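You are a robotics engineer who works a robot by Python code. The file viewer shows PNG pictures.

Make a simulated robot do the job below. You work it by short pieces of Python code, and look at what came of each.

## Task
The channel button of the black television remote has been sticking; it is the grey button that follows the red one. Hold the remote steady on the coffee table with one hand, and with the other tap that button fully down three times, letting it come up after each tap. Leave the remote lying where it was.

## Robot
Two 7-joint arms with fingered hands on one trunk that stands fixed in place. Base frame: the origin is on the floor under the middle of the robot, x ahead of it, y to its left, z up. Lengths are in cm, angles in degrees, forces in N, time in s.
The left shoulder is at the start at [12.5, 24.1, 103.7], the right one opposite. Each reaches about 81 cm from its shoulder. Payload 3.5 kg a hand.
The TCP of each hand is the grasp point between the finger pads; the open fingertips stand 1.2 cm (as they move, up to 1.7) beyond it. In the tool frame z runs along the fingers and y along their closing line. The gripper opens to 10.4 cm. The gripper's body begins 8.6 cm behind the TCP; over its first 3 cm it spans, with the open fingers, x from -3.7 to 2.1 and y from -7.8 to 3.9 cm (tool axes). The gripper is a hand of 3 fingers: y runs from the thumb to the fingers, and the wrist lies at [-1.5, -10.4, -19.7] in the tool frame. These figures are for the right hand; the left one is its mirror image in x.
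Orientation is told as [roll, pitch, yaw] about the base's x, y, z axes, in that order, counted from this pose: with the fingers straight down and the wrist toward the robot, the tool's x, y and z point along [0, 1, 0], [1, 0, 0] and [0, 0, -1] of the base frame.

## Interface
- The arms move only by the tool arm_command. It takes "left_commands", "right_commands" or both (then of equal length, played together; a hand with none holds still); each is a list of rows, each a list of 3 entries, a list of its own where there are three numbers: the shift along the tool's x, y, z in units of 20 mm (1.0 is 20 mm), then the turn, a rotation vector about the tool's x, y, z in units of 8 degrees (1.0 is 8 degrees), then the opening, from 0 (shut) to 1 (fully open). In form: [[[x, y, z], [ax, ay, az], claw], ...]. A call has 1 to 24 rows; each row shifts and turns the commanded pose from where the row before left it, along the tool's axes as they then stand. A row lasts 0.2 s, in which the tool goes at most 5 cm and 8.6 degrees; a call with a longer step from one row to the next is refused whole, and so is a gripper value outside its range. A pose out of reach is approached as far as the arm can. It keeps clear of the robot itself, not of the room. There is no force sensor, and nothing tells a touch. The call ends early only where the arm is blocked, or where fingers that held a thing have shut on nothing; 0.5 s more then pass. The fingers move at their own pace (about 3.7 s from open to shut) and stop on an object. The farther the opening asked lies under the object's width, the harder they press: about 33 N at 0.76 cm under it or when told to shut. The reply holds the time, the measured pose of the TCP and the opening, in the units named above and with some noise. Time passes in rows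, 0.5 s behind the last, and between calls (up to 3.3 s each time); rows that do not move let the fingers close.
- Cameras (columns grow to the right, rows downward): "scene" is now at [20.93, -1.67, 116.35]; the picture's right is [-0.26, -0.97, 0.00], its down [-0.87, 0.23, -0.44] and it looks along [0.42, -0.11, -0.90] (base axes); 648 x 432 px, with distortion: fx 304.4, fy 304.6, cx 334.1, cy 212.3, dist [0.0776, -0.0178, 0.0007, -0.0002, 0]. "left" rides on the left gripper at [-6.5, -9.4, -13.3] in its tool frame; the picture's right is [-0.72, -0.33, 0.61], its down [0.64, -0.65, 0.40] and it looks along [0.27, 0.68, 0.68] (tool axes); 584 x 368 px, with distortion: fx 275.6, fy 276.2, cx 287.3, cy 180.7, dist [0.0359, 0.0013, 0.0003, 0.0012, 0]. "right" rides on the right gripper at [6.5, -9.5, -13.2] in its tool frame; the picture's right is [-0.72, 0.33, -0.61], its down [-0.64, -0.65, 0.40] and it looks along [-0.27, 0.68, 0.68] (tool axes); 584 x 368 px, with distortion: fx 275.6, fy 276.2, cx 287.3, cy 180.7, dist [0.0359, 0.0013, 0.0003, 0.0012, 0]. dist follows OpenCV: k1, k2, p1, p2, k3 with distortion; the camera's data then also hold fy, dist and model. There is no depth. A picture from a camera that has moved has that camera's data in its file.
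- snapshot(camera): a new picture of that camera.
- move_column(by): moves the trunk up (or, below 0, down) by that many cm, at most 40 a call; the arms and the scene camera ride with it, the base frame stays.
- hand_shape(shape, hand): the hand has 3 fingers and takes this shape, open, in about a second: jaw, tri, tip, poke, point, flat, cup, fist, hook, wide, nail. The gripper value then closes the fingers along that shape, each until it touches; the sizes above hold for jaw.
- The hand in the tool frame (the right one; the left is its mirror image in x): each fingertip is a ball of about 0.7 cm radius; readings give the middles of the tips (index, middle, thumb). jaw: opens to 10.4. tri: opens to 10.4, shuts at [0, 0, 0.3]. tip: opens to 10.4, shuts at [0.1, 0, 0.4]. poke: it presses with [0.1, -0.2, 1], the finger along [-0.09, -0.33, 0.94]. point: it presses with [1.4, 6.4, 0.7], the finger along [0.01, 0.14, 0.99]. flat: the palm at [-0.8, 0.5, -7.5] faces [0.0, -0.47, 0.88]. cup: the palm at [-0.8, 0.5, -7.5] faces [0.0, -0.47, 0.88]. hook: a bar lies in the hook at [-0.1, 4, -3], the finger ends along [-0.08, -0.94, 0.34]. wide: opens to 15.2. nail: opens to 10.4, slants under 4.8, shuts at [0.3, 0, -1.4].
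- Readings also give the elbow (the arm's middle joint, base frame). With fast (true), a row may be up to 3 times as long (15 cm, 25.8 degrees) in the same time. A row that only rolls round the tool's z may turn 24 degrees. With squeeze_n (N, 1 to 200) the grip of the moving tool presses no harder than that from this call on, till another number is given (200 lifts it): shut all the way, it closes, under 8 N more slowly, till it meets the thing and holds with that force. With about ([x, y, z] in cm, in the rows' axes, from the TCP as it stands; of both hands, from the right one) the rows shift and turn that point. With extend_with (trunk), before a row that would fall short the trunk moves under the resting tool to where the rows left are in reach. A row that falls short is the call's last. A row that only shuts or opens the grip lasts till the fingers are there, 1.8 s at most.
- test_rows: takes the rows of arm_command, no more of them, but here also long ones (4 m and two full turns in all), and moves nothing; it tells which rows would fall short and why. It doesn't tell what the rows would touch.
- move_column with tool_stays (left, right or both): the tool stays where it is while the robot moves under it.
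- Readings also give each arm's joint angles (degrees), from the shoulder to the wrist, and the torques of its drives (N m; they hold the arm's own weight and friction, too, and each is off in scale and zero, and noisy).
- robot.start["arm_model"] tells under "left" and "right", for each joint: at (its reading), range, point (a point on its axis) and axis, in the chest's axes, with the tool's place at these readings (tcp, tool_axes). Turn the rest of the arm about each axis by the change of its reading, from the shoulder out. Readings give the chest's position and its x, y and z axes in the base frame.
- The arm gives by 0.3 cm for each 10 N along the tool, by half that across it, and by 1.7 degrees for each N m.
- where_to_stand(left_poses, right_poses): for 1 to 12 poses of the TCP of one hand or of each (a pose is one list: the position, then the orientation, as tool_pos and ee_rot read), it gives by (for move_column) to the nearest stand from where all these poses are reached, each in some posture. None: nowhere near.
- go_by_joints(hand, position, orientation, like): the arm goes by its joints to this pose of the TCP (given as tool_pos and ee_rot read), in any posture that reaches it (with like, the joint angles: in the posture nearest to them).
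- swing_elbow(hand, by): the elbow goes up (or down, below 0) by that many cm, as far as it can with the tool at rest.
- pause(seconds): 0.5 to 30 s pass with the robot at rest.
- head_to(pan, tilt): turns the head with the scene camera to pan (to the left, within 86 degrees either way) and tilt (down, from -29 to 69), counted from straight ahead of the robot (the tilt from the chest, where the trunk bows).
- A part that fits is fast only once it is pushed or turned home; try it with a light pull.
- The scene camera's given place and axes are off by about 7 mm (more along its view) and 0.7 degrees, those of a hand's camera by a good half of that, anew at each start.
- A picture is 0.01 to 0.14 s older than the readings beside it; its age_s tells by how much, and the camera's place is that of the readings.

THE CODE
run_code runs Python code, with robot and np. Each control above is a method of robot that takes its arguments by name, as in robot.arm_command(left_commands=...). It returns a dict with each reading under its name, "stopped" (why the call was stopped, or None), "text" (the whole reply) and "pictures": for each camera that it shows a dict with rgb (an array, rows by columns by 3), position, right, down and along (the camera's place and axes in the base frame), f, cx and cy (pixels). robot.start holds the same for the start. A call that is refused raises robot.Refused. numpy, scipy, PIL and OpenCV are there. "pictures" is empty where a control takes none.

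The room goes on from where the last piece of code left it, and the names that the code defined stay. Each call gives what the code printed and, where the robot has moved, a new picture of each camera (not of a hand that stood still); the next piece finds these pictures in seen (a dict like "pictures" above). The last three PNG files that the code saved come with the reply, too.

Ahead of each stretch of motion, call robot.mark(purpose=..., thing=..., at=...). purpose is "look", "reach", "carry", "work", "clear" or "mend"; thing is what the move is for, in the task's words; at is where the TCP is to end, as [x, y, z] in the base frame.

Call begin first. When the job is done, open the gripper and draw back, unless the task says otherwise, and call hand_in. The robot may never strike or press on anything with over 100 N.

Request:
begin()

```text
The code runs in /workdir/runs/start0.
time: 0.0
left_tool_pos: [45.17, 16.2, 76.6]
left_ee_rot: [0.0, 0.0, 0.0]
left_gripper_width: 10.39
left_shape: jaw
left_fingertips: [[-0.52, 5.85, 0.27], [1.06, 5.85, 0.49], [-0.02, -5.93, 0.17]]
left_joint angles: [25.9, 5.6, -19.5, 142.1, -4.8, -113.7, 17.9]
left_joint torques: [4.14, -0.15, 0.22, 3.6, -0.05, 0.35, 0.08]
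left_elbow: [19.8, 26.21, 74.08]
right_tool_pos: [49.14, -28.08, 70.17]
right_ee_rot: [0.0, 0.0, 0.2]
right_gripper_width: 10.38
right_shape: jaw
right_fingertips: [[0.57, 5.73, 0.25], [-1.09, 5.91, 0.47], [0.04, -5.88, 0.2]]
right_joint angles: [16.7, 21.8, 0.2, 129.3, 17.3, -90.0, 13.5]
right_joint torques: [4.77, 3.3, 1.92, 4.47, -0.07, 0.53, -0.02]
right_elbow: [15.15, -35.19, 75.52]
trunk travel left (down, up): [-13.7, 61.7]
chest position: [10.53, -0.1, 104.32]
chest axes: [[0.9561, 0.0004, -0.2932], [-0.0004, 1.0, 0.0], [0.2932, 0.0001, 0.9561]]
head pan, tilt: [-14.8, 64.0]
at 0 s; pictures: scene, right, left
```

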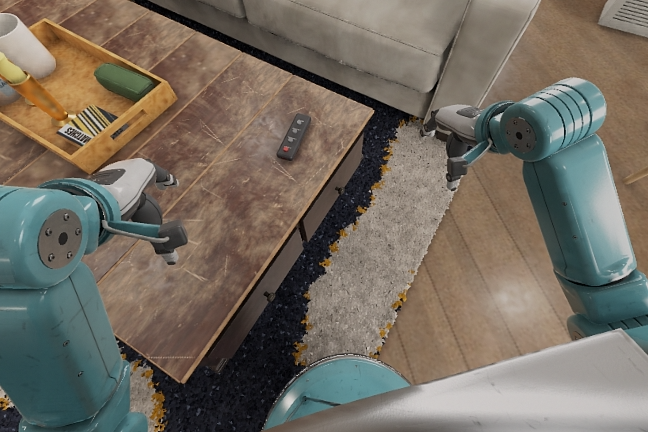

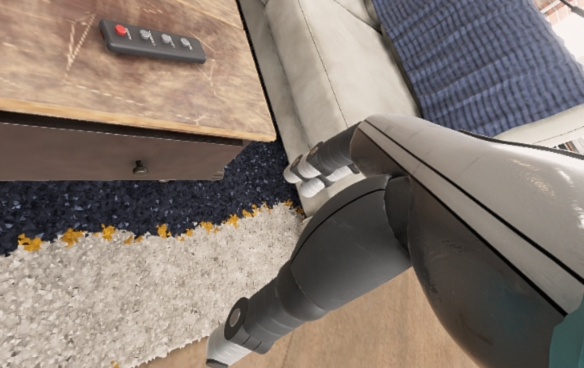

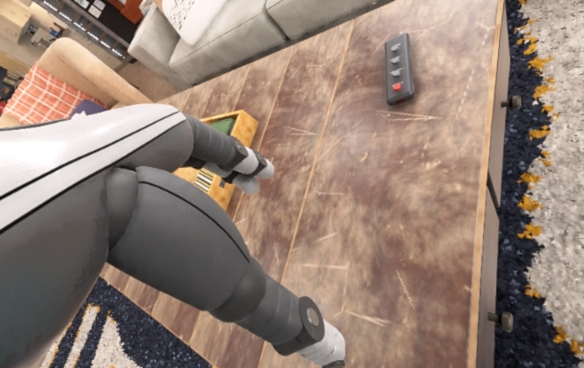

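```python
import cv2, numpy as np
from PIL import Image
S=robot.start
print(S.keys())
P=S['pictures']
for k,v in P.items():
    print(k,{a:b for a,b in v.items() if a!='rgb'})
print(S['arm_model'])
def crop(p,box,s,name):
    im=Image.fromarray(p['rgb']).crop(box); im=im.resize((im.width*s,im.height*s),Image.BICUBIC); im.save(name)
crop(P['scene'],(262,103,326,170),14,'a.png')
crop(P['right'],(90,5,220,75),8,'b.png')
crop(P['left'],(370,25,430,115),11,'c.png')
```

```text
dict_keys(['stopped', 'text', 'time', 'left_tool_pos', 'left_ee_rot', 'left_gripper_width', 'left_shape', 'left_fingertips', 'left_joint angles', 'left_joint torques', 'left_elbow', 'right_tool_pos', 'right_ee_rot', 'right_gripper_width', 'right_shape', 'right_fingertips', 'right_joint angles', 'right_joint torques', 'right_elbow', 'trunk travel left (down, up)', 'chest position', 'chest axes', 'head pan, tilt', 'pictures', 'arm_model'])
scene {'position': array([ 20.93,  -1.67, 116.35]), 'right': array([-0.255 , -0.9669,  0.    ]), 'down': array([-0.8689,  0.2292, -0.4387]), 'along': array([ 0.4242, -0.1119, -0.8986]), 'f': 304.4, 'cx': 334.1, 'cy': 212.3, 'fy': 304.6, 'dist': array([ 0.0776, -0.0178,  0.0007, -0.0002,  0.    ]), 'model': 'radial', 'age_s': 0.127}
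right {'position': array([ 39.57, -21.57,  83.5 ]), 'right': array([ 0.3255, -0.7197,  0.6132]), 'down': array([-0.6523, -0.6405, -0.4054]), 'along': array([ 0.6845, -0.268 , -0.6779]), 'f': 275.6, 'cx': 287.3, 'cy': 180.7, 'fy': 276.2, 'dist': array([0.0359, 0.0013, 0.0003, 0.0012, 0.    ]), 'model': 'radial', 'age_s': 0.137}
left {'position': array([36.12,  9.71, 89.97]), 'right': array([-0.3251, -0.7198, -0.6133]), 'down': array([-0.6533,  0.6399, -0.4046]), 'along': array([ 0.6837,  0.2692, -0.6784]), 'f': 275.6, 'cx': 287.3, 'cy': 180.7, 'fy': 276.2, 'dist': array([0.0359, 0.0013, 0.0003, 0.0012, 0.    ]), 'model': 'radial', 'age_s': 0.135}
{'left': {'at': [25.9, 5.6, -19.49, 142.09, -4.8, -113.67, 17.88], 'range': [[-66.0, 170.0], [-23.0, 147.0], [-147.0, 147.0], [2.0, 144.0], [-164.0, 164.0], [-115.0, 115.0], [-172.0, 172.0]], 'point': [[2.0, 17.35, 0.0], [2.0, 24.05, 0.0], [5.93, 24.93, -8.1], [17.59, 26.04, -25.9], [21.98, 22.96, -18.23], [25.51, 17.64, -0.41], [29.96, 17.64, -3.64]], 'axis': [[0.0, -1.0, 0.0], [0.8996, 0.0, 0.4368], [-0.4347, -0.0975, 0.8953], [-0.26, -0.9382, -0.2284], [-0.1868, 0.281, -0.9414], [-0.1798, -0.9518, -0.2484], [-0.8095, -0.0003, 0.5871]], 'slides': [False, False, False, False, False, False, False], 'tcp': [41.28, 16.13, -16.2], 'tool_axes': [[-0.0004, 1.0, -0.0001], [0.9561, 0.0004, 0.2932], [0.2932, 0.0, -0.9561]]}, 'right': {'at': [16.74, 21.84, 0.16, 129.3, 17.32, -89.97, 13.48], 'range': [[-66.0, 170.0], [-23.0, 147.0], [-147.0, 147.0], [2.0, 144.0], [-164.0, 164.0], [-115.0, 115.0], [-172.0, 172.0]], 'point': [[2.0, -17.35, 0.0], [2.0, -24.05, 0.0], [4.42, -27.42, -8.04], [12.81, -35.28, -25.98], [20.24, -34.03, -20.42], [31.06, -29.61, -5.53], [35.51, -29.61, -8.76]], 'axis': [[0.0, -1.0, 0.0], [-0.9576, 0.0, -0.288], [0.2673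, -0.3721, -0.8889], [-0.1097, -0.9282, 0.3555], [0.5715, 0.2337, 0.7866], [0.1373, -0.9723, 0.1891], [0.8094, 0.0001, -0.5873]], 'slides': [False, False, False, False, False, False, False], 'tcp': [46.82, -28.1, -21.33], 'tool_axes': [[-0.0005, 1.0, -0.0005], [0.9561, 0.0006, 0.2929], [0.2929, -0.0004, -0.9561]]}}
at 0 s; pictures: a.png, b.png, c.png
```

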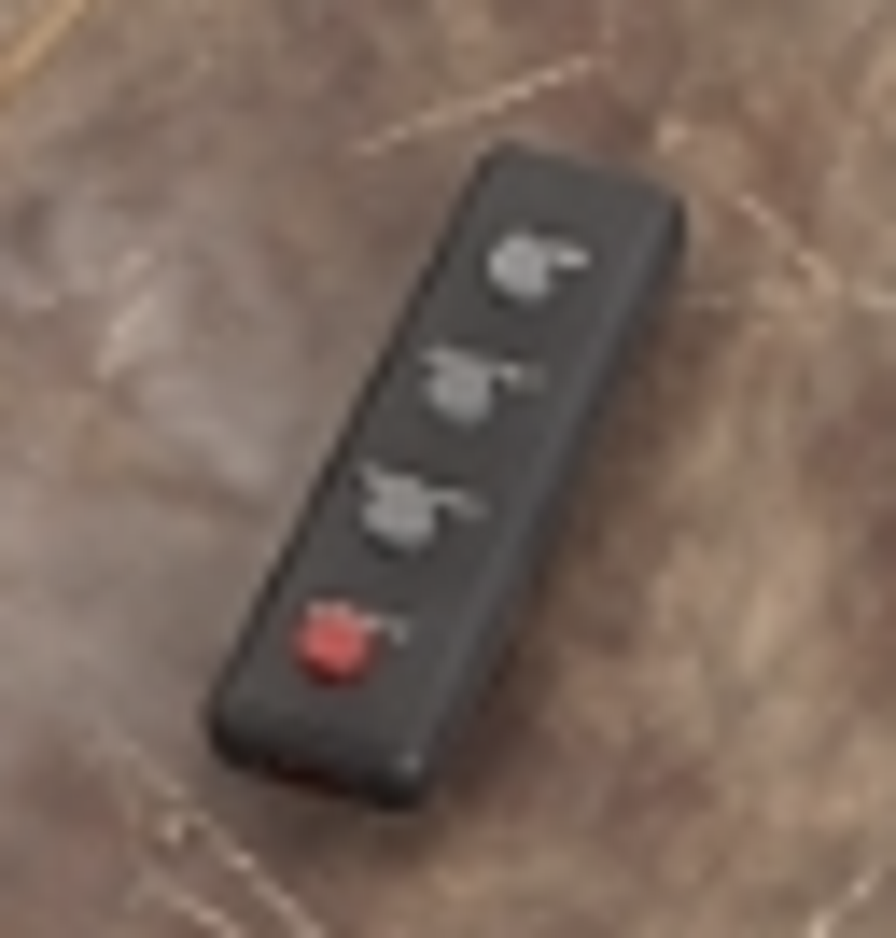

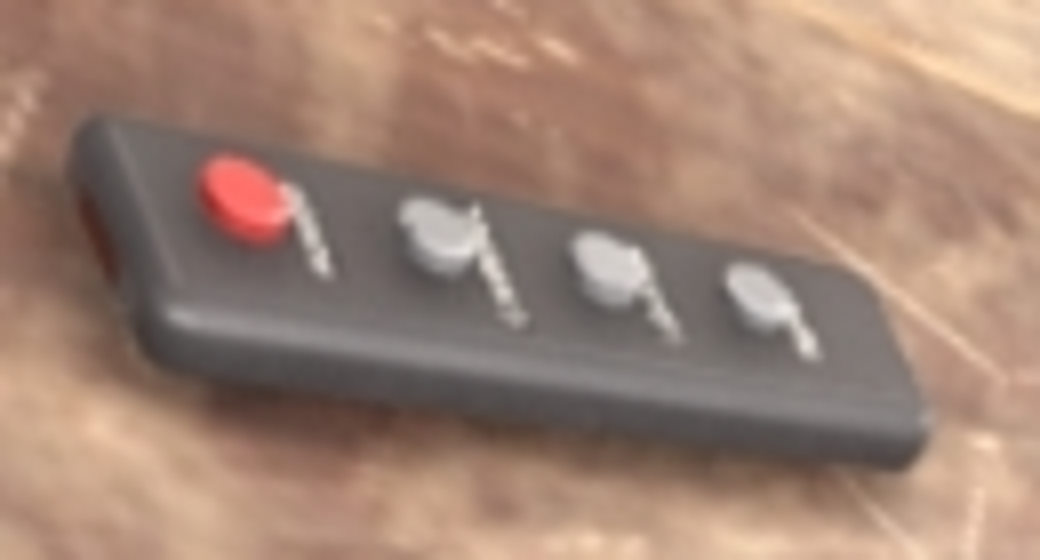

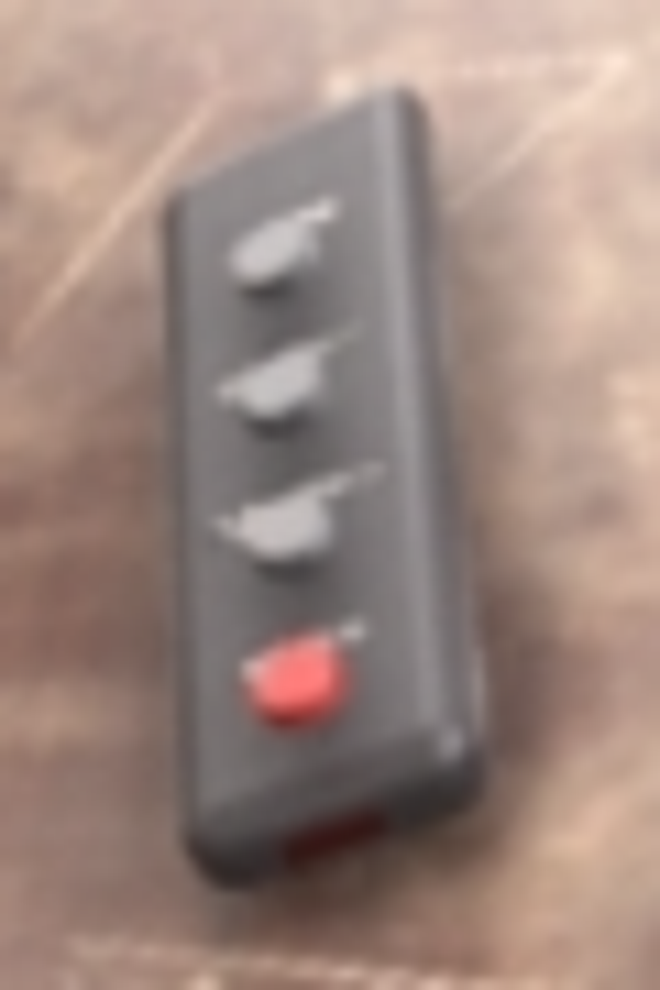

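```python
np.set_printoptions(precision=2,suppress=True)
def Kd(p): return np.array([[p['f'],0,p['cx']],[0,p['fy'],p['cy']],[0,0,1.]]),np.array(p['dist'],float)
def ray(p,uv):
    K,d=Kd(p); n=cv2.undistortPoints(np.array([[uv]],float),K,d)[0,0]
    v=n[0]*p['right']+n[1]*p['down']+p['along']; return np.array(p['position'],float),v/np.linalg.norm(v)
def proj(p,X):
    K,d=Kd(p); X=np.atleast_2d(X)-p['position']
    c=np.stack([X@p['right'],X@p['down'],X@p['along']],1)
    return cv2.projectPoints(c,np.zeros(3),np.zeros(3),K,d)[0][:,0]
def tri(obs):
    A=np.zeros((3,3));b=np.zeros(3)
    for p,uv in obs:
        o,v=ray(p,uv);M=np.eye(3)-np.outer(v,v);A+=M;b+=M@o
    X=np.linalg.solve(A,b)
    return X,[ (proj(p,X)[0]-uv).round(1) for p,uv in obs]
def onz(p,uv,z):
    o,v=ray(p,uv);return o+v*(z-o[2])/v[2]
def uc(xy,box,s): return np.array(box[:2])+(np.array(xy)+.5)/s-.5
A=lambda *xy:uc(xy,(262,103),14);B=lambda *xy:uc(xy,(90,5),8);C=lambda *xy:uc(xy,(370,25),11)
pts={'red':(A(333,642),B(243,194),C(297,677)),'b1':(A(398,514),B(440,230),C(285,527)),'b2':(A(459,389),B(608,262),C(279,387)),'b3':(A(520,266),B(757,292),C(270,253))}
for k,(a,b,c) in pts.items():
    print(k,tri([(P['scene'],a),(P['right'],b),(P['left'],c)]),tri([(P['right'],b),(P['left'],c)])[0])
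for n,k in zip('abc',['scene','right','left']):
    crop(P[k],(0,0,P[k]['rgb'].shape[1],P[k]['rgb'].shape[0]),2,n+'.png')
```

```text
red (array([73.25, -1.75, 51.41]), [array([-1.6, -0.7]), array([ 3.7, -2.8]), array([4.8, 2.5])]) [73.58 -1.51 51.25]
b1 (array([76.01, -3.49, 51.39]), [array([-1.8, -0.9]), array([ 3.2, -2.5]), array([4.9, 2.4])]) [76.43 -3.24 51.2 ]
b2 (array([78.65, -5.22, 51.39]), [array([-1.8, -0.8]), array([ 3.1, -2.4]), array([4.7, 2.3])]) [79.09 -4.97 51.2 ]
b3 (array([81.34, -6.95, 51.37]), [array([-1.9, -0.6]), array([ 3.3, -2.4]), array([4.7, 2.3])]) [81.79 -6.69 51.17]
at 0 s; pictures: a.png, b.png, c.png
```

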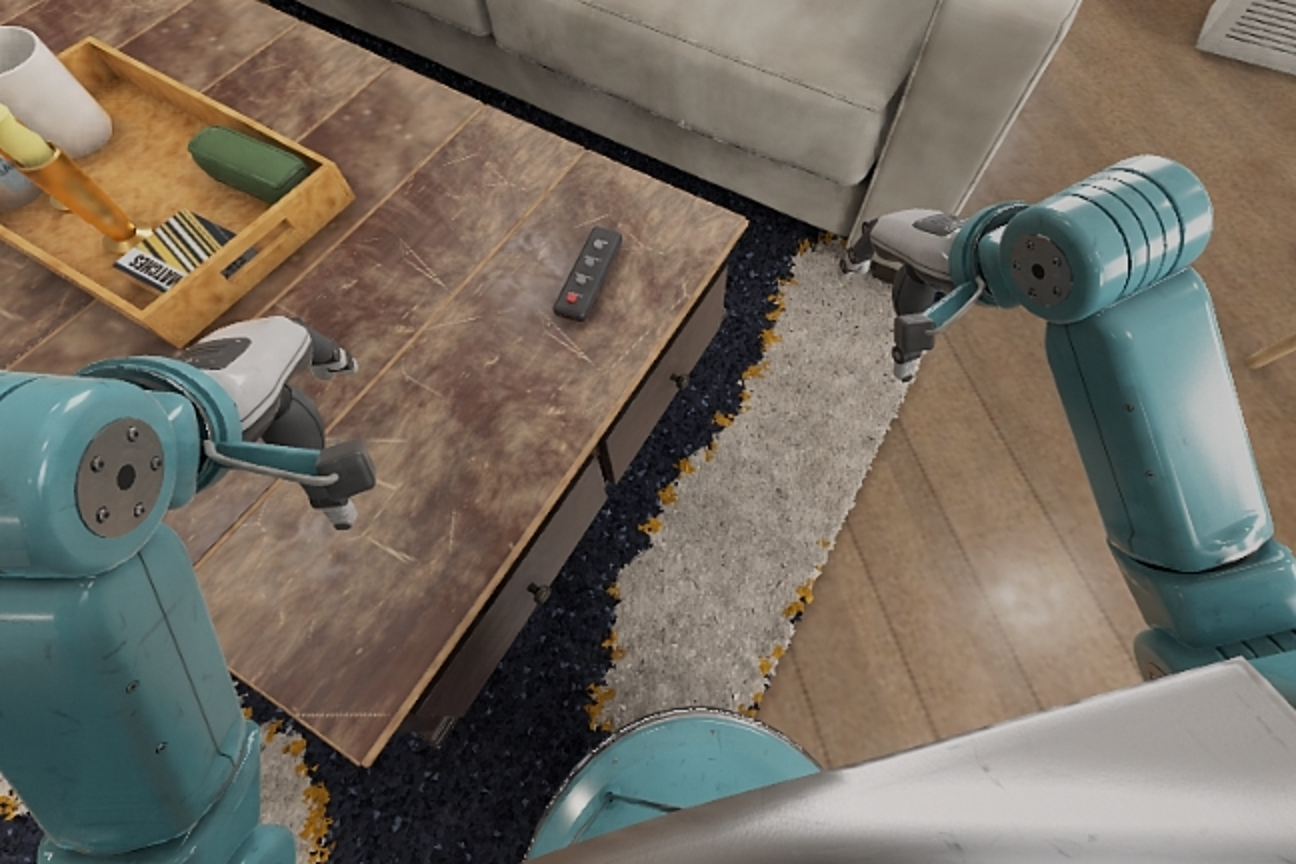

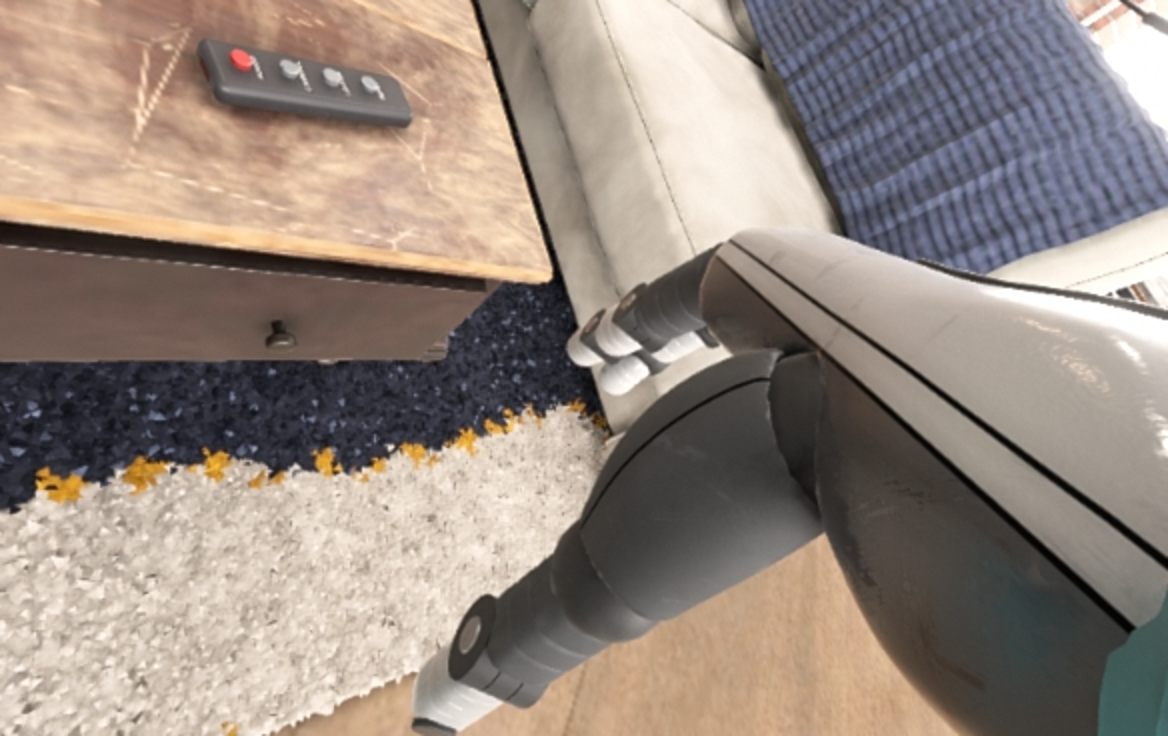

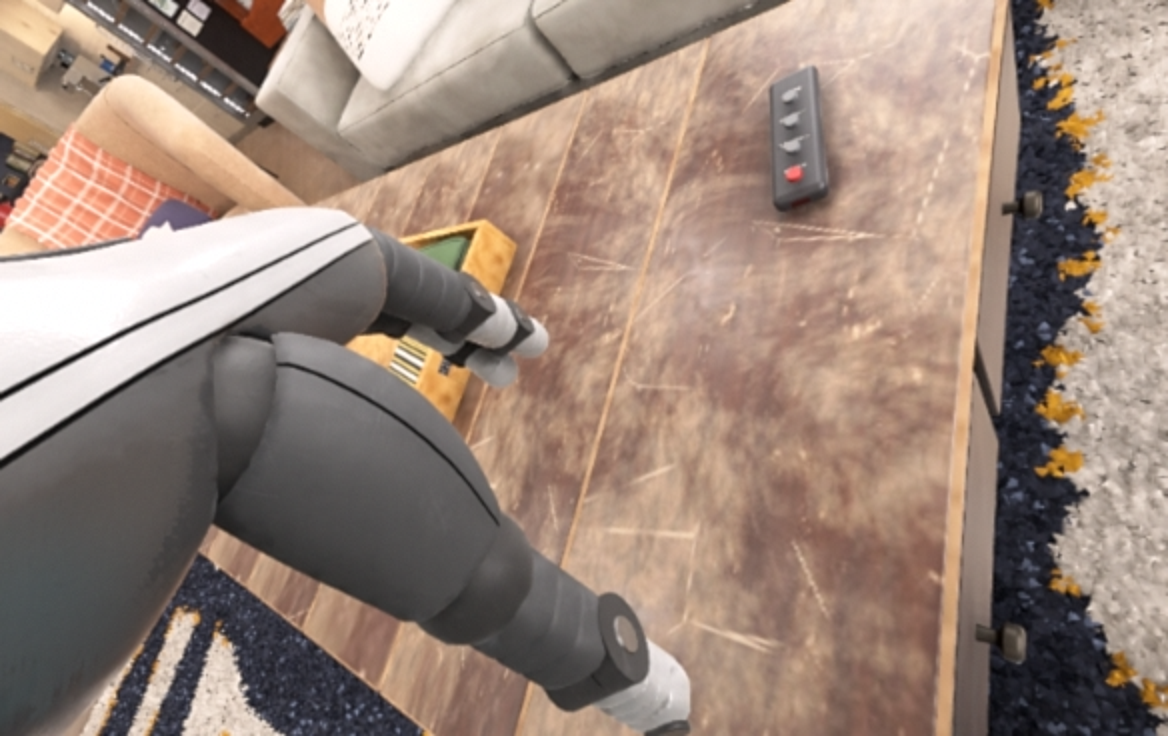

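```python
from scipy.spatial.transform import Rotation as Ro, Slerp
R0=np.array([[0,1,0],[1,0,0],[0,0,-1.]]).T
def RM(rpy): return Ro.from_euler('xyz',rpy,degrees=True).as_matrix()@R0
def RPY(R): return Ro.from_matrix(R@R0.T).as_euler('xyz',degrees=True)
def ortho(p,z,xr,yr,res):
    xs=np.arange(xr[1],xr[0],-res);ys=np.arange(yr[1],yr[0],-res)
    X,Y=np.meshgrid(xs,ys,indexing='ij');W=np.stack([X.ravel(),Y.ravel(),np.full(X.size,z)],1)
    uv=fproj(p,W).reshape(X.shape+(2,)).astype(np.float32)
    return cv2.remap(p['rgb'],uv[...,0],uv[...,1],cv2.INTER_CUBIC),uv
def fproj(p,X):
    X=np.atleast_2d(X)-p['position'];zz=np.maximum(X@p['along'],1e-3);x=X@p['right']/zz;y=X@p['down']/zz
    k1,k2,p1,p2,k3=p['dist'];r=np.minimum(x*x+y*y,4);f=1+k1*r+k2*r*r
    return np.stack([p['f']*(x*f+2*p1*x*y+p2*(r+2*x*x))+p['cx'],p['fy']*(y*f+p1*(r+2*y*y)+2*p2*x*y)+p['cy']],1)
ims=[ortho(P[k],49.2,(50,100),(-25,20),0.1)[0] for k in ['scene','right','left']]
Image.fromarray(np.hstack(ims)).save('a.png')
print('corner',tri([(P['scene'],(373.7,110.3)),(P['right'],(275.5,136.5))]))
for ly,lp in [(-45,-19),(-60,-19),(-75,-19),(-90,-19)]:
    print(ly,robot.where_to_stand(left_poses=[[76,-3.5,51.5,0,lp,ly],[76,-3.5,58,0,lp,ly]],right_poses=[[82,-7.4,50.5,0,0,57.4],[82,-7.4,58,0,0,57.4]])['text'])
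```

```text
corner (array([ 80.31, -28.84,  50.21]), [array([-0.6,  1. ]), array([ 1.7, -0.2])])
-45 by: None
-60 by: None
-75 by: None
-90 by: None
at 0 s; pictures: scene, a.png
```

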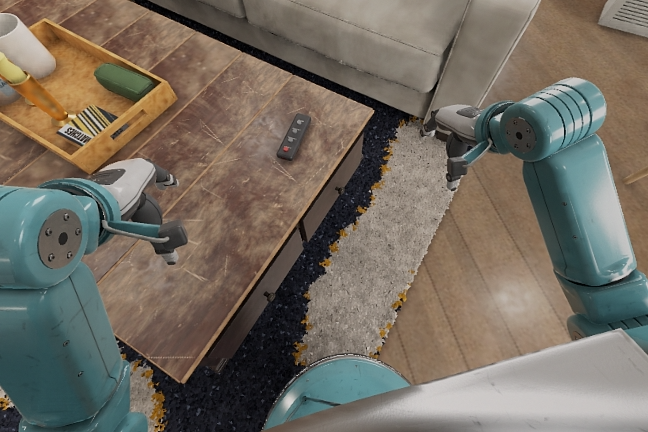

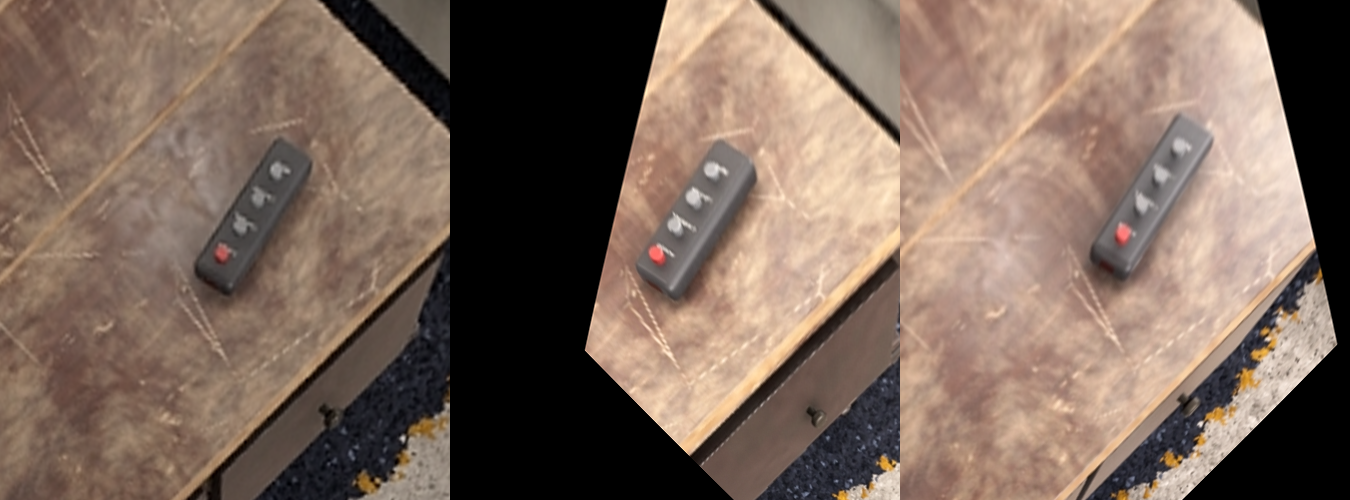

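```python
def wts(**k):
    r=robot.where_to_stand(**k); return r['text']
for ly in [-15,-30,-45,-60,-75]:
  print('L',ly,[ (lp,wts(left_poses=[[76,-3.5,51.5,0,lp,ly]])) for lp in (0,-19,-30)])
for ry in [0,20,40,57.4]:
  print('R',ry,[ (lp,wts(right_poses=[[82,-7.4,50.5,0,lp,ry]])) for lp in (0,-19,-30)])
for ro in [-30,-20,-10,10,20,30]:
  print('Rroll',ro,wts(right_poses=[[82,-7.4,50.5,ro,0,57.4]]))
```

```text
L -15 [(0, 'by: None'), (-19, 'by: None'), (-30, 'by: -10.0')]
L -30 [(0, 'by: None'), (-19, 'by: None'), (-30, 'by: None')]
L -45 [(0, 'by: None'), (-19, 'by: None'), (-30, 'by: None')]
L -60 [(0, 'by: None'), (-19, 'by: None'), (-30, 'by: None')]
L -75 [(0, 'by: None'), (-19, 'by: None'), (-30, 'by: None')]
R 0 [(0, 'by: None'), (-19, 'by: None'), (-30, 'by: None')]
R 20 [(0, 'by: None'), (-19, 'by: None'), (-30, 'by: None')]
R 40 [(0, 'by: None'), (-19, 'by: None'), (-30, 'by: None')]
R 57.4 [(0, 'by: None'), (-19, 'by: None'), (-30, 'by: None')]
Rroll -30 by: None
Rroll -20 by: None
Rroll -10 by: None
Rroll 10 by: None
Rroll 20 by: None
Rroll 30 by: None
at 0 s; pictures: scene
```

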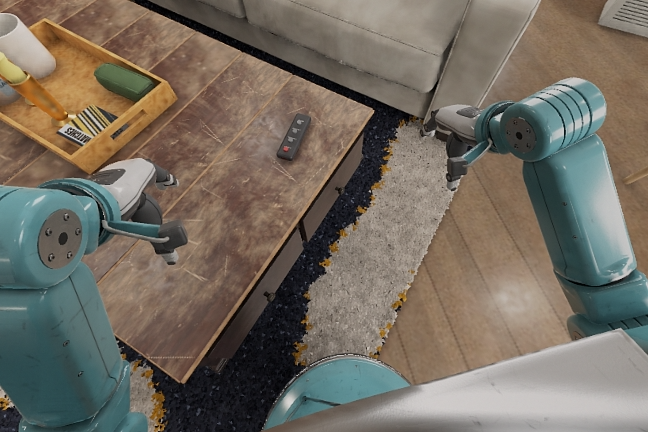

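```python
for uv in [(183,383),(373.7,110.3),(116,333),(90,173),(177,98)]: print(uv,onz(P['scene'],uv,49.4))
TIP={'right':np.array([1.4,6.4,0.7]),'left':np.array([-1.4,6.4,0.7])}
def pose_for(h,X,rpy): return list(np.array(X)-RM(rpy)@TIP[h])+list(rpy)
for ly in [-25,-35,-45,-55]:
  print('L',ly,[ (lp,wts(left_poses=[pose_for('left',[76,-3.5,50.6],[0,lp,ly])])) for lp in (8,0,-8)])
for ry in [10,20,30,40]:
  print('R',ry,[ (lp,wts(right_poses=[pose_for('right',[83.1,-8.1,50.6],[0,lp,ry])])) for lp in (0,-6,-12,-18)])
u=np.array([np.cos(np.radians(-32.7)),np.sin(np.radians(-32.7)),0]);w=np.cross([0,0,1],u);k=np.array([0,0,1.])
for th in [25,35,45,55]:
    z=-k*np.cos(np.radians(th))+u*np.sin(np.radians(th));y=-w;R=np.stack([np.cross(y,z),y,z],1)
    print('Lgrip',th,RPY(R),wts(left_poses=[[72.3,-1.1,50.6]+list(RPY(R))]))
```

```text
(183, 383) [25.46 26.33 49.4 ]
(373.7, 110.3) [ 81.37 -29.47  49.4 ]
(116, 333) [37.86 38.55 49.4 ]
(90, 173) [78.73 46.28 49.4 ]
(177, 98) [99.84 24.64 49.4 ]
L -25 [(8, 'by: -10.0'), (0, 'by: -10.0'), (-8, 'by: -10.0')]
L -35 [(8, 'by: None'), (0, 'by: -10.0'), (-8, 'by: -10.0')]
L -45 [(8, 'by: None'), (0, 'by: None'), (-8, 'by: -10.0')]
L -55 [(8, 'by: None'), (0, 'by: None'), (-8, 'by: None')]
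R 10 [(0, 'by: None'), (-6, 'by: -10.0'), (-12, 'by: -10.0'), (-18, 'by: -10.0')]
R 20 [(0, 'by: None'), (-6, 'by: None'), (-12, 'by: -10.0'), (-18, 'by: -10.0')]
R 30 [(0, 'by: None'), (-6, 'by: None'), (-12, 'by: None'), (-18, 'by: None')]
R 40 [(0, 'by: None'), (-6, 'by: None'), (-12, 'by: None'), (-18, 'by: None')]
Lgrip 25 [  25.     0.  -122.7] by: None
Lgrip 35 [  35.     0.  -122.7] by: None
Lgrip 45 [  45.     0.  -122.7] by: None
Lgrip 55 [  55.     0.  -122.7] by: None
at 0 s; pictures: scene
```

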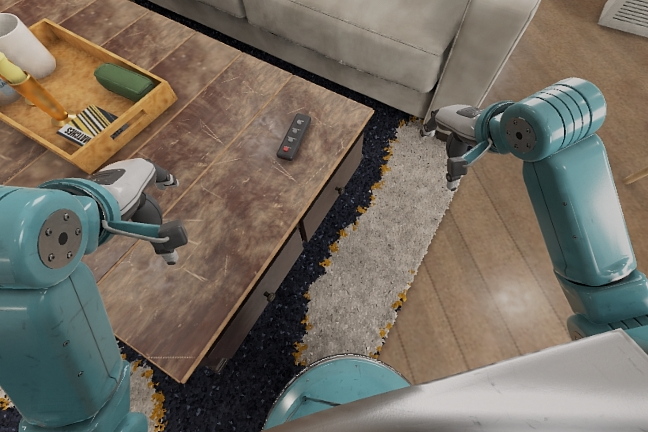

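```python
robot.mark(purpose="reach",thing="black television remote",at=[49.1,-28.1,56.7])
r=robot.move_column(by=-13.5)
print(r['text'])
r1=r
```

```text
time: 2.2
left_tool_pos: [45.71, 16.2, 58.13]
left_ee_rot: [0.0, 9.5, -0.1]
left_gripper_width: 10.39
left_shape: jaw
left_fingertips: [[-0.52, 5.85, 0.27], [1.06, 5.85, 0.49], [-0.02, -5.93, 0.17]]
left_joint angles: [25.9, 4.3, -19.4, 143.8, -6.5, -114.4, 16.3]
left_joint torques: [3.2, -0.21, 0.12, 3.87, 0.05, 0.21, 0.01]
left_elbow: [20.2, 25.36, 59.79]
right_tool_pos: [49.02, -28.16, 56.78]
right_ee_rot: [0.0, 0.0, 0.2]
right_gripper_width: 10.36
right_shape: jaw
right_fingertips: [[0.57, 5.73, 0.25], [-1.09, 5.91, 0.47], [0.04, -5.88, 0.2]]
right_joint angles: [15.0, 27.2, 2.6, 141.5, 19.1, -88.7, 19.3]
right_joint torques: [1.99, 3.42, 1.93, 4.29, -0.18, 0.6, -0.08]
right_elbow: [15.35, -37.93, 63.23]
trunk travel left (down, up): [-0.2, 75.2]
chest position: [16.89, 0.06, 90.82]
chest axes: [[0.8826, 0.0, -0.4701], [0.0, 1.0, 0.0], [0.4701, 0.0, 0.8826]]
head pan, tilt: [-14.8, 64.0]
at 2 s; pictures: scene, right, left
```

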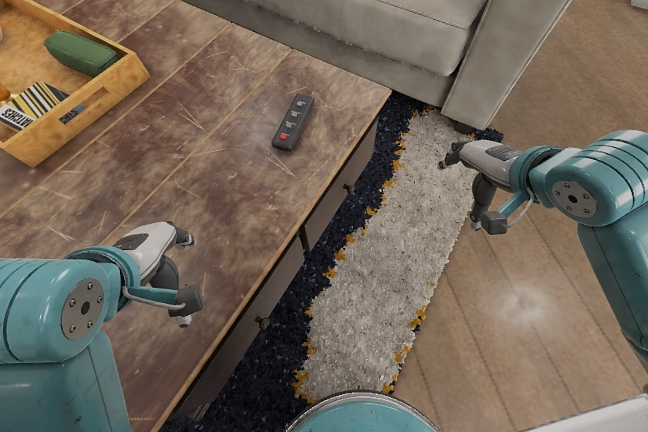

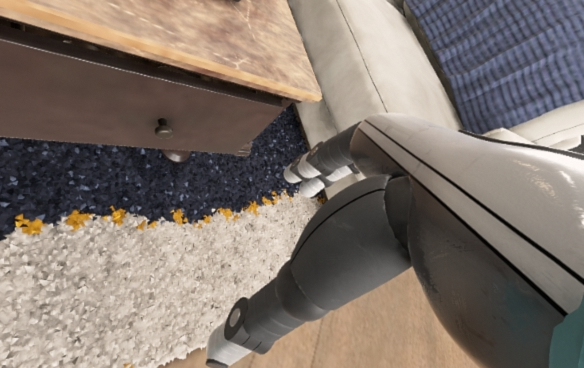

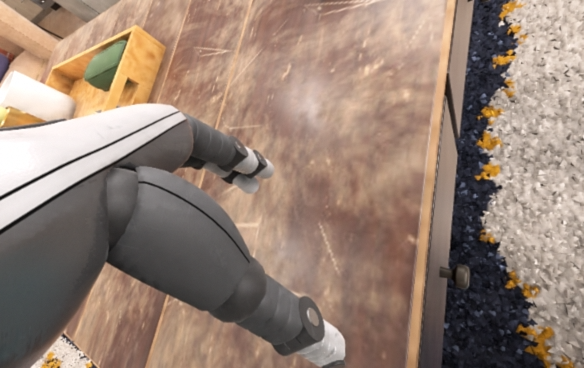

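```python
P1=dict(seen)
for k_,v in P1.items(): print(k_,v['position'],v['along'])
from scipy.optimize import least_squares
AM=S['arm_model']
def fk(h,q,rd,full=False):
    m=AM[h];R=np.eye(3);t=np.zeros(3);pts=[];axs=[]
    for i in range(7):
        p=np.array(m['point'][i]);a=np.array(m['axis'][i]);a=a/np.linalg.norm(a)
        pts.append(R@p+t);axs.append(R@a)
        Ri=Ro.from_rotvec(a*np.radians(q[i]-m['at'][i])).as_matrix()
        t=R@(p-Ri@p)+t;R=R@Ri
    Cx=np.array(rd['chest axes']).T;c=np.array(rd['chest position'])
    X=Cx@(R@np.array(m['tcp'])+t)+c;Rt=Cx@R@np.array(m['tool_axes']).T
    if full: return X,Rt,np.array(pts)@Cx.T+c,np.array(axs)@Cx.T
    return X,Rt
def ik(h,X,R,rd,q0=None):
    q0=np.array(rd[h+'_joint angles'] if q0 is None else q0,float);rg=np.array(AM[h]['range'])
    q0=np.clip(q0,rg[:,0]+2.1,rg[:,1]-2.1)
    def f(q):
        x,r=fk(h,q,rd);return np.r_[x-X,20*Ro.from_matrix(r@R.T).as_rotvec(),0.0005*(q-q0)]
    s=least_squares(f,q0,bounds=(rg[:,0]+2,rg[:,1]-2));return s.x,np.linalg.norm(s.fun[:6])
for h in ['left','right']:
    X,R,pp,aa=fk(h,r1[h+'_joint angles'],r1,True);print(X,RPY(R),r1[h+'_tool_pos']);print(pp)
k=np.array([0,0,1.])
def gripR(y,th):
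    z=-k*np.cos(np.radians(th))+u*np.sin(np.radians(th));return np.stack([np.cross(y,z),y,z],1)
for th in [0,15,25,35,45]:
    print('Lgrip red',th,ik('left',np.array([72.3,-1.1,50.6]),gripR(-w,th),r1),wts(left_poses=[[72.3,-1.1,50.6]+list(RPY(gripR(-w,th)))]))
    print('Rgrip red',th,ik('right',np.array([72.3,-1.1,50.6]),gripR(w,th),r1))
    print('Rgrip far',th,ik('right',np.array([82.3,-7.6,50.6]),gripR(w,th),r1),wts(right_poses=[[82.3,-7.6,50.6]+list(RPY(gripR(w,th)))]))
for ly in [-25,-40,-55,-70,-85]:
    for lp in (8,0,-8):
        p=pose_for('left',[76,-3.5,50.6],[0,lp,ly]);print('Lpoint',ly,lp,ik('left',np.array(p[:3]),RM(p[3:]),r1))
for ry in [15,30,45,60]:
    for lp in (8,0,-8):
        p=pose_for('right',[83.1,-8.1,50.6],[0,lp,ry]);print('Rpoint',ry,lp,ik('right',np.array(p[:3]),RM(p[3:]),r1))
```

```text
scene [ 29.09  -1.68 101.92] [ 0.42 -0.11 -0.9 ]
right [ 39.58 -21.55  69.98] [ 0.68 -0.27 -0.68]
left [38.76  9.48 72.85] [ 0.56  0.27 -0.78]
[45.68 16.16 58.03] [0.05 9.62 0.02] [45.71, 16.2, 58.13]
[[18.66 17.41 89.88]
 [18.66 24.11 89.88]
 [18.32 24.79 80.87]
 [20.24 25.42 59.65]
 [27.58 22.5  64.67]
 [38.68 17.65 79.22]
 [41.2  17.66 74.34]]
[ 49.04 -28.05  56.76] [-0.1  -0.09  0.1 ] [49.02, -28.16, 56.78]
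[[ 18.66 -17.29  89.88]
 [ 18.66 -23.99  89.88]
 [ 16.84 -28.13  82.04]
 [ 15.41 -37.89  63.16]
 [ 24.07 -35.84  66.05]
 [ 38.57 -29.55  76.47]
 [ 41.89 -29.55  72.08]]
Lgrip red 0 (array([  94.43,  -13.05,  -25.89,   11.33,   54.1 ,  -78.05, -110.66]), np.float64(5.151581146414393)) by: None
Rgrip red 0 (array([ 71.96,  -7.24, -17.94,  52.03,  31.39, -67.32, -42.29]), np.float64(0.00028269441839800103))
Rgrip far 0 (array([ 93.53,  -4.82, -21.17,  11.34,  51.08, -48.46, -63.32]), np.float64(3.30442194695167)) by: None
Lgrip red 15 (array([  93.16,  -11.33,  -28.22,   11.35,   61.98,  -72.99, -121.15]), np.float64(2.1132910068032644)) by: None
Rgrip red 15 (array([ 65.27,  -3.67, -29.21,  66.45,  21.72, -61.97, -34.7 ]), np.float64(0.00016820577847021645))
Rgrip far 15 (array([ 92.51,  -8.09, -14.4 ,  11.36,  35.45, -41.36, -65.24]), np.float64(0.7095452253614608)) by: None
Lgrip red 25 (array([  91.1 ,  -12.64,    0.76,   11.4 ,   38.84,  -72.31, -131.77]), np.float64(0.30258375345159394)) by: None
Rgrip red 25 (array([ 62.22,  -1.83, -35.52,  72.21,  12.43, -58.1 , -29.65]), np.float64(0.00013106741317043318))
Rgrip far 25 (array([ 81.29,  -6.21, -20.49,  32.84,  24.62, -42.97, -55.06]), np.float64(0.0005893635408297077)) by: None
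Lgrip red 35 (array([  75.21,  -10.2 ,   -4.8 ,   39.3 ,   45.19,  -76.48, -131.16]), np.float64(0.0005684892959416315)) by: None
Rgrip red 35 (array([ 59.61,  -0.76, -40.82,  75.51,   1.04, -54.4 , -24.55]), np.float64(0.00010949571391841018))
Rgrip far 35 (array([ 75.14,  -2.71, -31.33,  44.65,  16.53, -39.14, -43.78]), np.float64(0.0003203415794911009)) by: None
Lgrip red 45 (array([  67.25,   -8.41,   -5.49,   49.89,   50.98,  -73.39, -137.51]), np.float64(0.00042132607188002583)) by: 0.0
Rgrip red 45 (array([ 57.15,  -0.5 , -45.07,  76.48, -12.2 , -50.84, -19.16]), np.float64(0.00010543794828193124))
Rgrip far 45 (array([ 71.55,  -0.78, -38.41,  49.99,   2.87, -34.52, -32.  ]), np.float64(0.0002349768510376825)) by: 0.0
Lpoint -25 8 (array([ 67.97, -12.87, -20.54,  62.51,   3.97, -74.95,  -0.25]), np.float64(0.00017230335696893963))
Lpoint -25 0 (array([ 60.85,  -9.95, -22.4 ,  71.28,   4.16, -68.14,   0.21]), np.float64(0.0001253420909162171))
Lpoint -25 -8 (array([ 55.01,  -7.03, -24.16,  76.65,   4.36, -58.99,   1.  ]), np.float64(0.00010705455362927565))
Lpoint -40 8 (array([ 72.34, -11.21, -17.39,  55.63,  13.91, -73.39, -19.5 ]), np.float64(0.00023069586169249042))
Lpoint -40 0 (array([ 65.23,  -8.14, -18.06,  64.71,  17.42, -67.53, -20.92]), np.float64(0.00017454464437778816))
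Lpoint -40 -8 (array([ 59.46,  -5.38, -18.48,  70.03,  21.87, -59.38, -23.39]), np.float64(0.00016147525395238007))
Lpoint -55 8 (array([ 80.27, -11.57, -12.31,  40.94,  21.22, -71.39, -40.59]), np.float64(0.0004246823824818995))
Lpoint -55 0 (array([ 72.94,  -8.72, -11.78,  50.79,  27.  , -68.37, -43.75]), np.float64(0.0002975073391281782))
Lpoint -55 -8 (array([ 67.45,  -7.  ,  -9.73,  55.72,  33.4 , -63.54, -49.25]), np.float64(0.00026839467393684105))
Lpoint -70 8 (array([ 95.67, -11.62, -18.58,  11.38,  39.18, -62.34, -63.34]), np.float64(0.7831309586857054))
Lpoint -70 0 (array([ 93.26, -10.94,   2.55,  11.44,  29.09, -61.2 , -72.84]), np.float64(0.16111855825749052))
Lpoint -70 -8 (array([ 86.69,  -9.2 ,   5.49,  19.68,  35.4 , -62.89, -78.8 ]), np.float64(0.001972073568690651))
Lpoint -85 8 (array([ 98.19,  -8.29, -54.5 ,  11.34,  77.47, -61.8 , -76.55]), np.float64(3.1528428712440686))
Lpoint -85 0 (array([ 95.81,  -6.03, -48.47,  11.35,  81.12, -60.81, -83.45]), np.float64(3.0242129925224974))
Lpoint -85 -8 (array([ 92.98,  -4.29, -39.78,  11.34,  82.33, -60.6 , -90.62]), np.float64(3.179311813942761))
Rpoint 15 8 (array([ 77.71,  -3.61, -16.87,  48.3 ,  10.55, -68.11,   0.1 ]), np.float64(0.0002830216096231421))
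Rpoint 15 0 (array([ 69.43,  -1.08, -17.93,  59.8 ,  10.29, -62.8 ,   1.38]), np.float64(0.00018140930320147908))
Rpoint 15 -8 (array([ 62.82,   0.74, -18.39,  66.49,   9.6 , -54.56,   2.13]), np.float64(0.00013832275159340827))
Rpoint 30 8 (array([ 83.37,  -2.64, -13.21,  37.14,  19.9 , -64.81, -22.12]), np.float64(0.0004747849976615901))
Rpoint 30 0 (array([ 74.28,   0.72, -14.31,  50.65,  24.03, -61.05, -22.17]), np.float64(0.0002719500742381713))
Rpoint 30 -8 (array([ 67.67,   3.06, -14.34,  57.7 ,  28.52, -53.83, -24.34]), np.float64(0.00021833886906948044))
Rpoint 45 8 (array([ 96.  ,  -3.07,  -9.97,  11.36,  29.75, -56.69, -48.09]), np.float64(0.7023979343370512))
Rpoint 45 0 (array([ 86.4 ,  -0.92,  -4.65,  26.3 ,  31.69, -58.7 , -51.37]), np.float64(0.0009575962080769071))
Rpoint 45 -8 (array([ 78.44,   1.23,  -4.01,  36.58,  39.61, -56.65, -55.52]), np.float64(0.0005389814749331398))
Rpoint 60 8 (array([ 96.34,  -1.35, -12.98,  11.34,  38.17, -59.  , -65.07]), np.float64(2.877204577721393))
Rpoint 60 0 (array([ 94.07,   0.22,  -5.05,  11.34,  40.88, -57.09, -72.95]), np.float64(2.2983876683291005))
Rpoint 60 -8 (array([ 91.54,   2.49,  -6.93,  11.34,  53.88, -55.02, -80.94]), np.float64(2.052882226243536))
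at 2 s; pictures: scene
```

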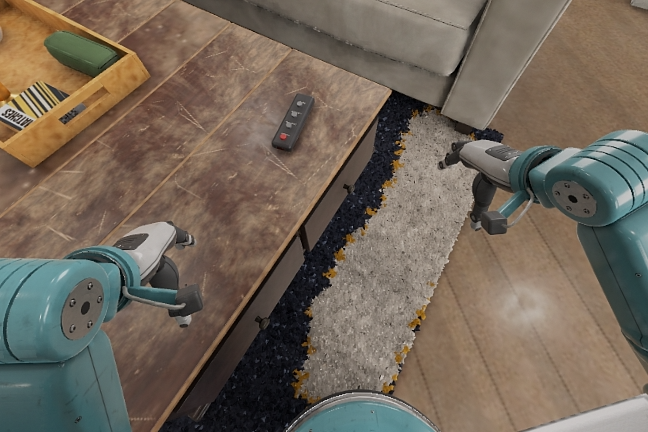

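```python
def cur(rd,h): return np.array(rd[h+'_tool_pos'],float),RM(rd[h+'_ee_rot'])
def row(X0,Ra,X1,Rb,g):
    return [list(map(float,Ra.T@(X1-X0)/2)),list(map(float,np.degrees(Ro.from_matrix(Ra.T@Rb).as_rotvec())/8)),float(g)]
def tr(h,X,R,rd):
    X0,Ra=cur(rd,h);Xu=np.array(X)+[0,0,5]
    return robot.test_rows(**{h+'_commands':[row(X0,Ra,Xu,R,1),row(Xu,R,np.array(X),R,1)]})['text']
for th in [20,25,30,35,40]:
    print('Rfar',th,tr('right',[82.3,-7.6,50.6],gripR(w,th),r1))
for th in [35,40,45]:
    print('Lred',th,tr('left',[72.3,-1.1,50.6],gripR(-w,th),r1))
for ry,lp in [(20,0),(30,0),(30,-6),(40,-6)]:
    p=pose_for('right',[83.1,-8.1,50.6],[0,lp,ry]);print('Rpt',ry,lp,tr('right',p[:3],RM(p[3:]),r1))
for ry,lp in [(-35,6),(-45,6),(-55,0)]:
    p=pose_for('left',[76,-3.5,50.6],[0,lp,ry]);print('Lpt',ry,lp,tr('left',p[:3],RM(p[3:]),r1))
```

```text
Rfar 20 every row is in reach
right fingertips at the last pose, as now bent (base frame): [[85.2, -2.5, 50.0], [86.6, -3.3, 50.5], [79.3, -12.6, 50.3]]
Rfar 25 every row is in reach
right fingertips at the last pose, as now bent (base frame): [[85.2, -2.5, 50.0], [86.6, -3.3, 50.6], [79.3, -12.6, 50.3]]
Rfar 30 every row is in reach
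right fingertips at the last pose, as now bent (base frame): [[85.2, -2.6, 49.9], [86.6, -3.3, 50.7], [79.3, -12.6, 50.3]]
Rfar 35 every row is in reach
right fingertips at the last pose, as now bent (base frame): [[85.3, -2.6, 49.9], [86.6, -3.3, 50.8], [79.3, -12.7, 50.3]]
Rfar 40 every row is in reach
right fingertips at the last pose, as now bent (base frame): [[85.3, -2.6, 49.9], [86.5, -3.3, 50.9], [79.3, -12.7, 50.4]]
Lred 35 every row is in reach
left fingertips at the last pose, as now bent (base frame): [[69.0, -5.8, 49.9], [70.1, -6.7, 50.8], [75.6, 3.8, 50.3]]
Lred 40 every row is in reach
left fingertips at the last pose, as now bent (base frame): [[69.0, -5.9, 49.9], [70.1, -6.7, 50.9], [75.6, 3.8, 50.3]]
Lred 45 every row is in reach
left fingertips at the last pose, as now bent (base frame): [[69.1, -5.9, 49.8], [70.1, -6.7, 51.0], [75.7, 3.8, 50.3]]
Rpt 20 0 every row is in reach
right fingertips at the last pose, as now bent (base frame): [[82.9, -9.1, 50.9], [83.6, -10.7, 50.8], [72.1, -13.6, 51.0]]
Rpt 30 0 every row is in reach
right fingertips at the last pose, as now bent (base frame): [[83.1, -9.1, 50.9], [84.0, -10.6, 50.8], [73.2, -15.5, 51.0]]
Rpt 30 -6 every row is in reach
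right fingertips at the last pose, as now bent (base frame): [[83.0, -9.1, 50.9], [84.0, -10.6, 50.8], [73.2, -15.5, 49.7]]
Rpt 40 -6 every row is in reach
right fingertips at the last pose, as now bent (base frame): [[83.2, -9.2, 50.9], [84.4, -10.4, 50.8], [74.7, -17.1, 49.7]]
Lpt -35 6 every row is in reach
left fingertips at the last pose, as now bent (base frame): [[76.1, -2.5, 50.9], [77.1, -1.2, 50.8], [66.9, 4.6, 52.3]]
Lpt -45 6 every row is in reach
left fingertips at the last pose, as now bent (base frame): [[76.2, -2.5, 50.9], [77.5, -1.4, 50.8], [68.4, 6.1, 52.3]]
Lpt -55 0 every row is in reach
left fingertips at the last pose, as now bent (base frame): [[76.4, -2.6, 50.9], [77.8, -1.7, 50.8], [70.1, 7.4, 51.0]]
at 2 s; pictures: scene
```

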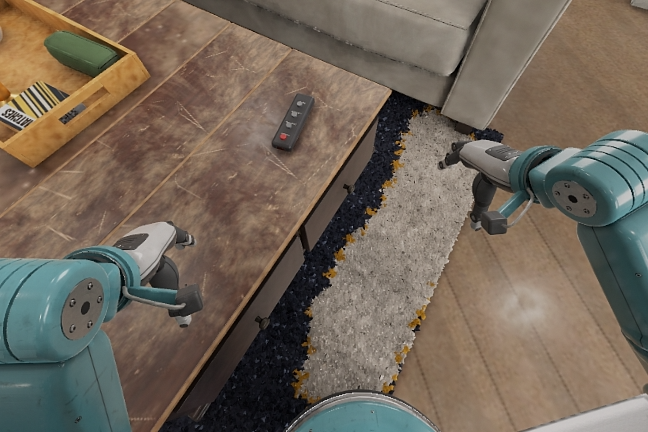

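```python
views={'s0':('scene',P['scene']),'r0':('right',P['right']),'l0':('left',P['left']),'s1':('scene',P1['scene']),'r1':('right',P1['right']),'l1':('left',P1['left'])}
CI={'scene':0,'right':1,'left':2}
def corr(p,e):
    M=np.stack([p['right'],p['down'],p['along']],1);U,_,Vt=np.linalg.svd(M);M=U@Vt
    M2=M@Ro.from_rotvec(np.radians(e[3:6])).as_matrix();q=dict(p)
    q['position']=np.array(p['position'])+M@e[:3];q['right'],q['down'],q['along']=M2.T;return q
E=np.zeros((3,6));ZT=49.4;EV={}
def V(n,E_=None,EV_=None):
    c,p=views[n];E_=E if E_ is None else E_;EV_=EV if EV_ is None else EV_
    return corr(p,E_[CI[c]]+EV_.get(n,np.zeros(6)))
XR=(35,105);YR=(-30,35);RES=0.1
def hp(im):
    g=np.log(cv2.cvtColor(im,cv2.COLOR_RGB2GRAY).astype(np.float32)+20);return cv2.GaussianBlur(g,(0,0),1.3)-cv2.GaussianBlur(g,(0,0),8)
c0=np.array([25.46,26.33]);c1=np.array([81.37,-29.47]);e1=(c1-c0)/np.linalg.norm(c1-c0);e2=np.array([-e1[1],e1[0]])
def match(n1,n2,sr=25,hw=22,th=0.72,step=25):
    a,ua=ortho(V(n1),ZT,XR,YR,RES);b,ub=ortho(V(n2),ZT,XR,YR,RES);ha,hb=hp(a),hp(b);out=[]
    for i in range(hw+sr,a.shape[0]-hw-sr,step):
        for j in range(hw+sr,a.shape[1]-hw-sr,step):
            X=np.array([XR[1]-i*RES,YR[1]-j*RES,ZT]);d=X[:2]-c0
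            if d@e2<3.2 or d@e1>75.5: continue
            d=X-np.array([78.5,-4.5,ZT])
            if abs(d@u)<11.5 and abs(d@w)<6: continue
            if (a[i-hw-4:i+hw+5,j-hw-4:j+hw+5].sum(2)==0).any(): continue
            if (b[i-hw-4:i+hw+5,j-hw-4:j+hw+5].sum(2)==0).any(): continue
            m=cv2.matchTemplate(hb[i-hw-sr:i+hw+sr+1,j-hw-sr:j+hw+sr+1],ha[i-hw:i+hw+1,j-hw:j+hw+1],cv2.TM_CCOEFF_NORMED)
            ii,jj=np.unravel_index(m.argmax(),m.shape)
            if m.max()<th or min(ii,jj)==0 or max(ii,jj)==2*sr: continue
            di=ii-sr+.5*(m[ii-1,jj]-m[ii+1,jj])/(m[ii-1,jj]-2*m[ii,jj]+m[ii+1,jj]);dj=jj-sr+.5*(m[ii,jj-1]-m[ii,jj+1])/(m[ii,jj-1]-2*m[ii,jj]+m[ii,jj+1])
            out.append((fproj(V(n1),X)[0],fproj(V(n2),X-np.array([di,dj,0])*RES)[0]))
    return np.array(out)
import itertools
M={}
for a_,b_ in itertools.combinations(views,2):
    m=match(a_,b_)
    if len(m)>=4: M[a_,b_]=m
    print(a_,b_,len(m))
def nrm(p,uv):
    K,d=Kd(p);n=cv2.undistortPoints(np.array(uv,float).reshape(-1,1,2),K,d)[:,0];return np.c_[n,np.ones(len(n))]
OBS={k_:{'s0':a,'r0':b,'l0':c} for k_,(a,b,c) in pts.items()}
XP={k_:tri([(V(n),uv) for n,uv in o.items()])[0] for k_,o in OBS.items()}
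def BA():
    global E,ZT,EV,XP
    vn=list(views);pn=list(OBS);N={kk:nrm(views[kk[0]][1],m[:,0]) for kk,m in M.items()}
    for k_ in pn:
        if k_ not in XP: XP[k_]=tri([(V(n),uv) for n,uv in OBS[k_].items()])[0]
    sg=np.array([[.45,.45,.8,.5,.5,.5],[.3,.3,.45,.35,.35,.35],[.3,.3,.45,.35,.35,.35]])
    def un(x): return x[:18].reshape(3,6),x[18],{n:x[19+6*i:25+6*i] for i,n in enumerate(vn)},x[19+6*len(vn):].reshape(-1,3)
    def f(x):
        E_,z,ev,Xp=un(x);W={n:V(n,E_,ev) for n in vn};r=[(E_/sg).ravel()]+[ev[n]/np.array([.06,.06,.06,.07,.07,.07]) for n in vn]
        for (a,b),m in M.items():
            p=W[a];v=N[a,b]@np.stack([p['right'],p['down'],p['along']]);X=p['position']+v*((z-p['position'][2])/v[:,2])[:,None]
            d=(fproj(W[b],X)-m[:,1]).ravel()/0.5;r.append(np.sign(d)*np.sqrt(np.log1p(d*d)))
        for k_,X in zip(pn,Xp):
            for n,uv in OBS[k_].items(): r.append((fproj(W[n],X)[0]-uv)/0.5)
        return np.concatenate(r)
    x0=np.r_[E.ravel(),ZT,np.concatenate([EV.get(n,np.zeros(6)) for n in vn]),np.concatenate([XP[k_] for k_ in pn])]
    s=least_squares(f,x0,max_nfev=200);E,ZT,EV,Xp=un(s.x);XP=dict(zip(pn,Xp))
    sd=np.sqrt(np.diag(np.linalg.inv(s.jac.T@s.jac)));d=un(sd)
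    print('E',E,'\nZT',ZT,d[1],'med',np.median(abs(s.fun)))
    for k_,X,q in zip(pn,Xp,d[3]): print(k_,X,q)
    print({n:EV[n] for n in vn})
BA()
```

```text
s0 r0 49
s0 l0 252
s0 s1 283
s0 r1 12
s0 l1 134
r0 l0 21
r0 s1 48
r0 r1 19
r0 l1 0
l0 s1 232
l0 r1 0
l0 l1 130
s1 r1 16
s1 l1 128
r1 l1 0
E [[-0.49 -0.16 -0.11  0.13 -0.07  0.05]
 [ 0.64 -0.28 -0.17  0.14  0.24 -0.02]
 [ 0.34  0.4   0.42 -0.01  0.26  0.06]] 
ZT 48.557476091513 0.27126243018579066 med 0.1384887336167684
red [73.64 -1.64 51.17] [0.31 0.24 0.29]
b1 [76.46 -3.4  51.13] [0.32 0.25 0.29]
b2 [79.12 -5.14 51.14] [0.33 0.25 0.3 ]
b3 [81.83 -6.88 51.11] [0.34 0.26 0.3 ]
{'s0': array([-0.  ,  0.02,  0.01, -0.01,  0.  , -0.01]), 'r0': array([-0.05,  0.01,  0.02, -0.03, -0.05, -0.04]), 'l0': array([ 0.05, -0.04, -0.07, -0.03,  0.08, -0.01]), 's1': array([-0.01, -0.03, -0.01,  0.01, -0.  ,  0.01]), 'r1': array([ 0.08, -0.02, -0.02,  0.04,  0.06,  0.04]), 'l1': array([-0.04,  0.05,  0.08,  0.03, -0.07,  0.01])}
at 2 s; pictures: none, as the robot has not moved
```

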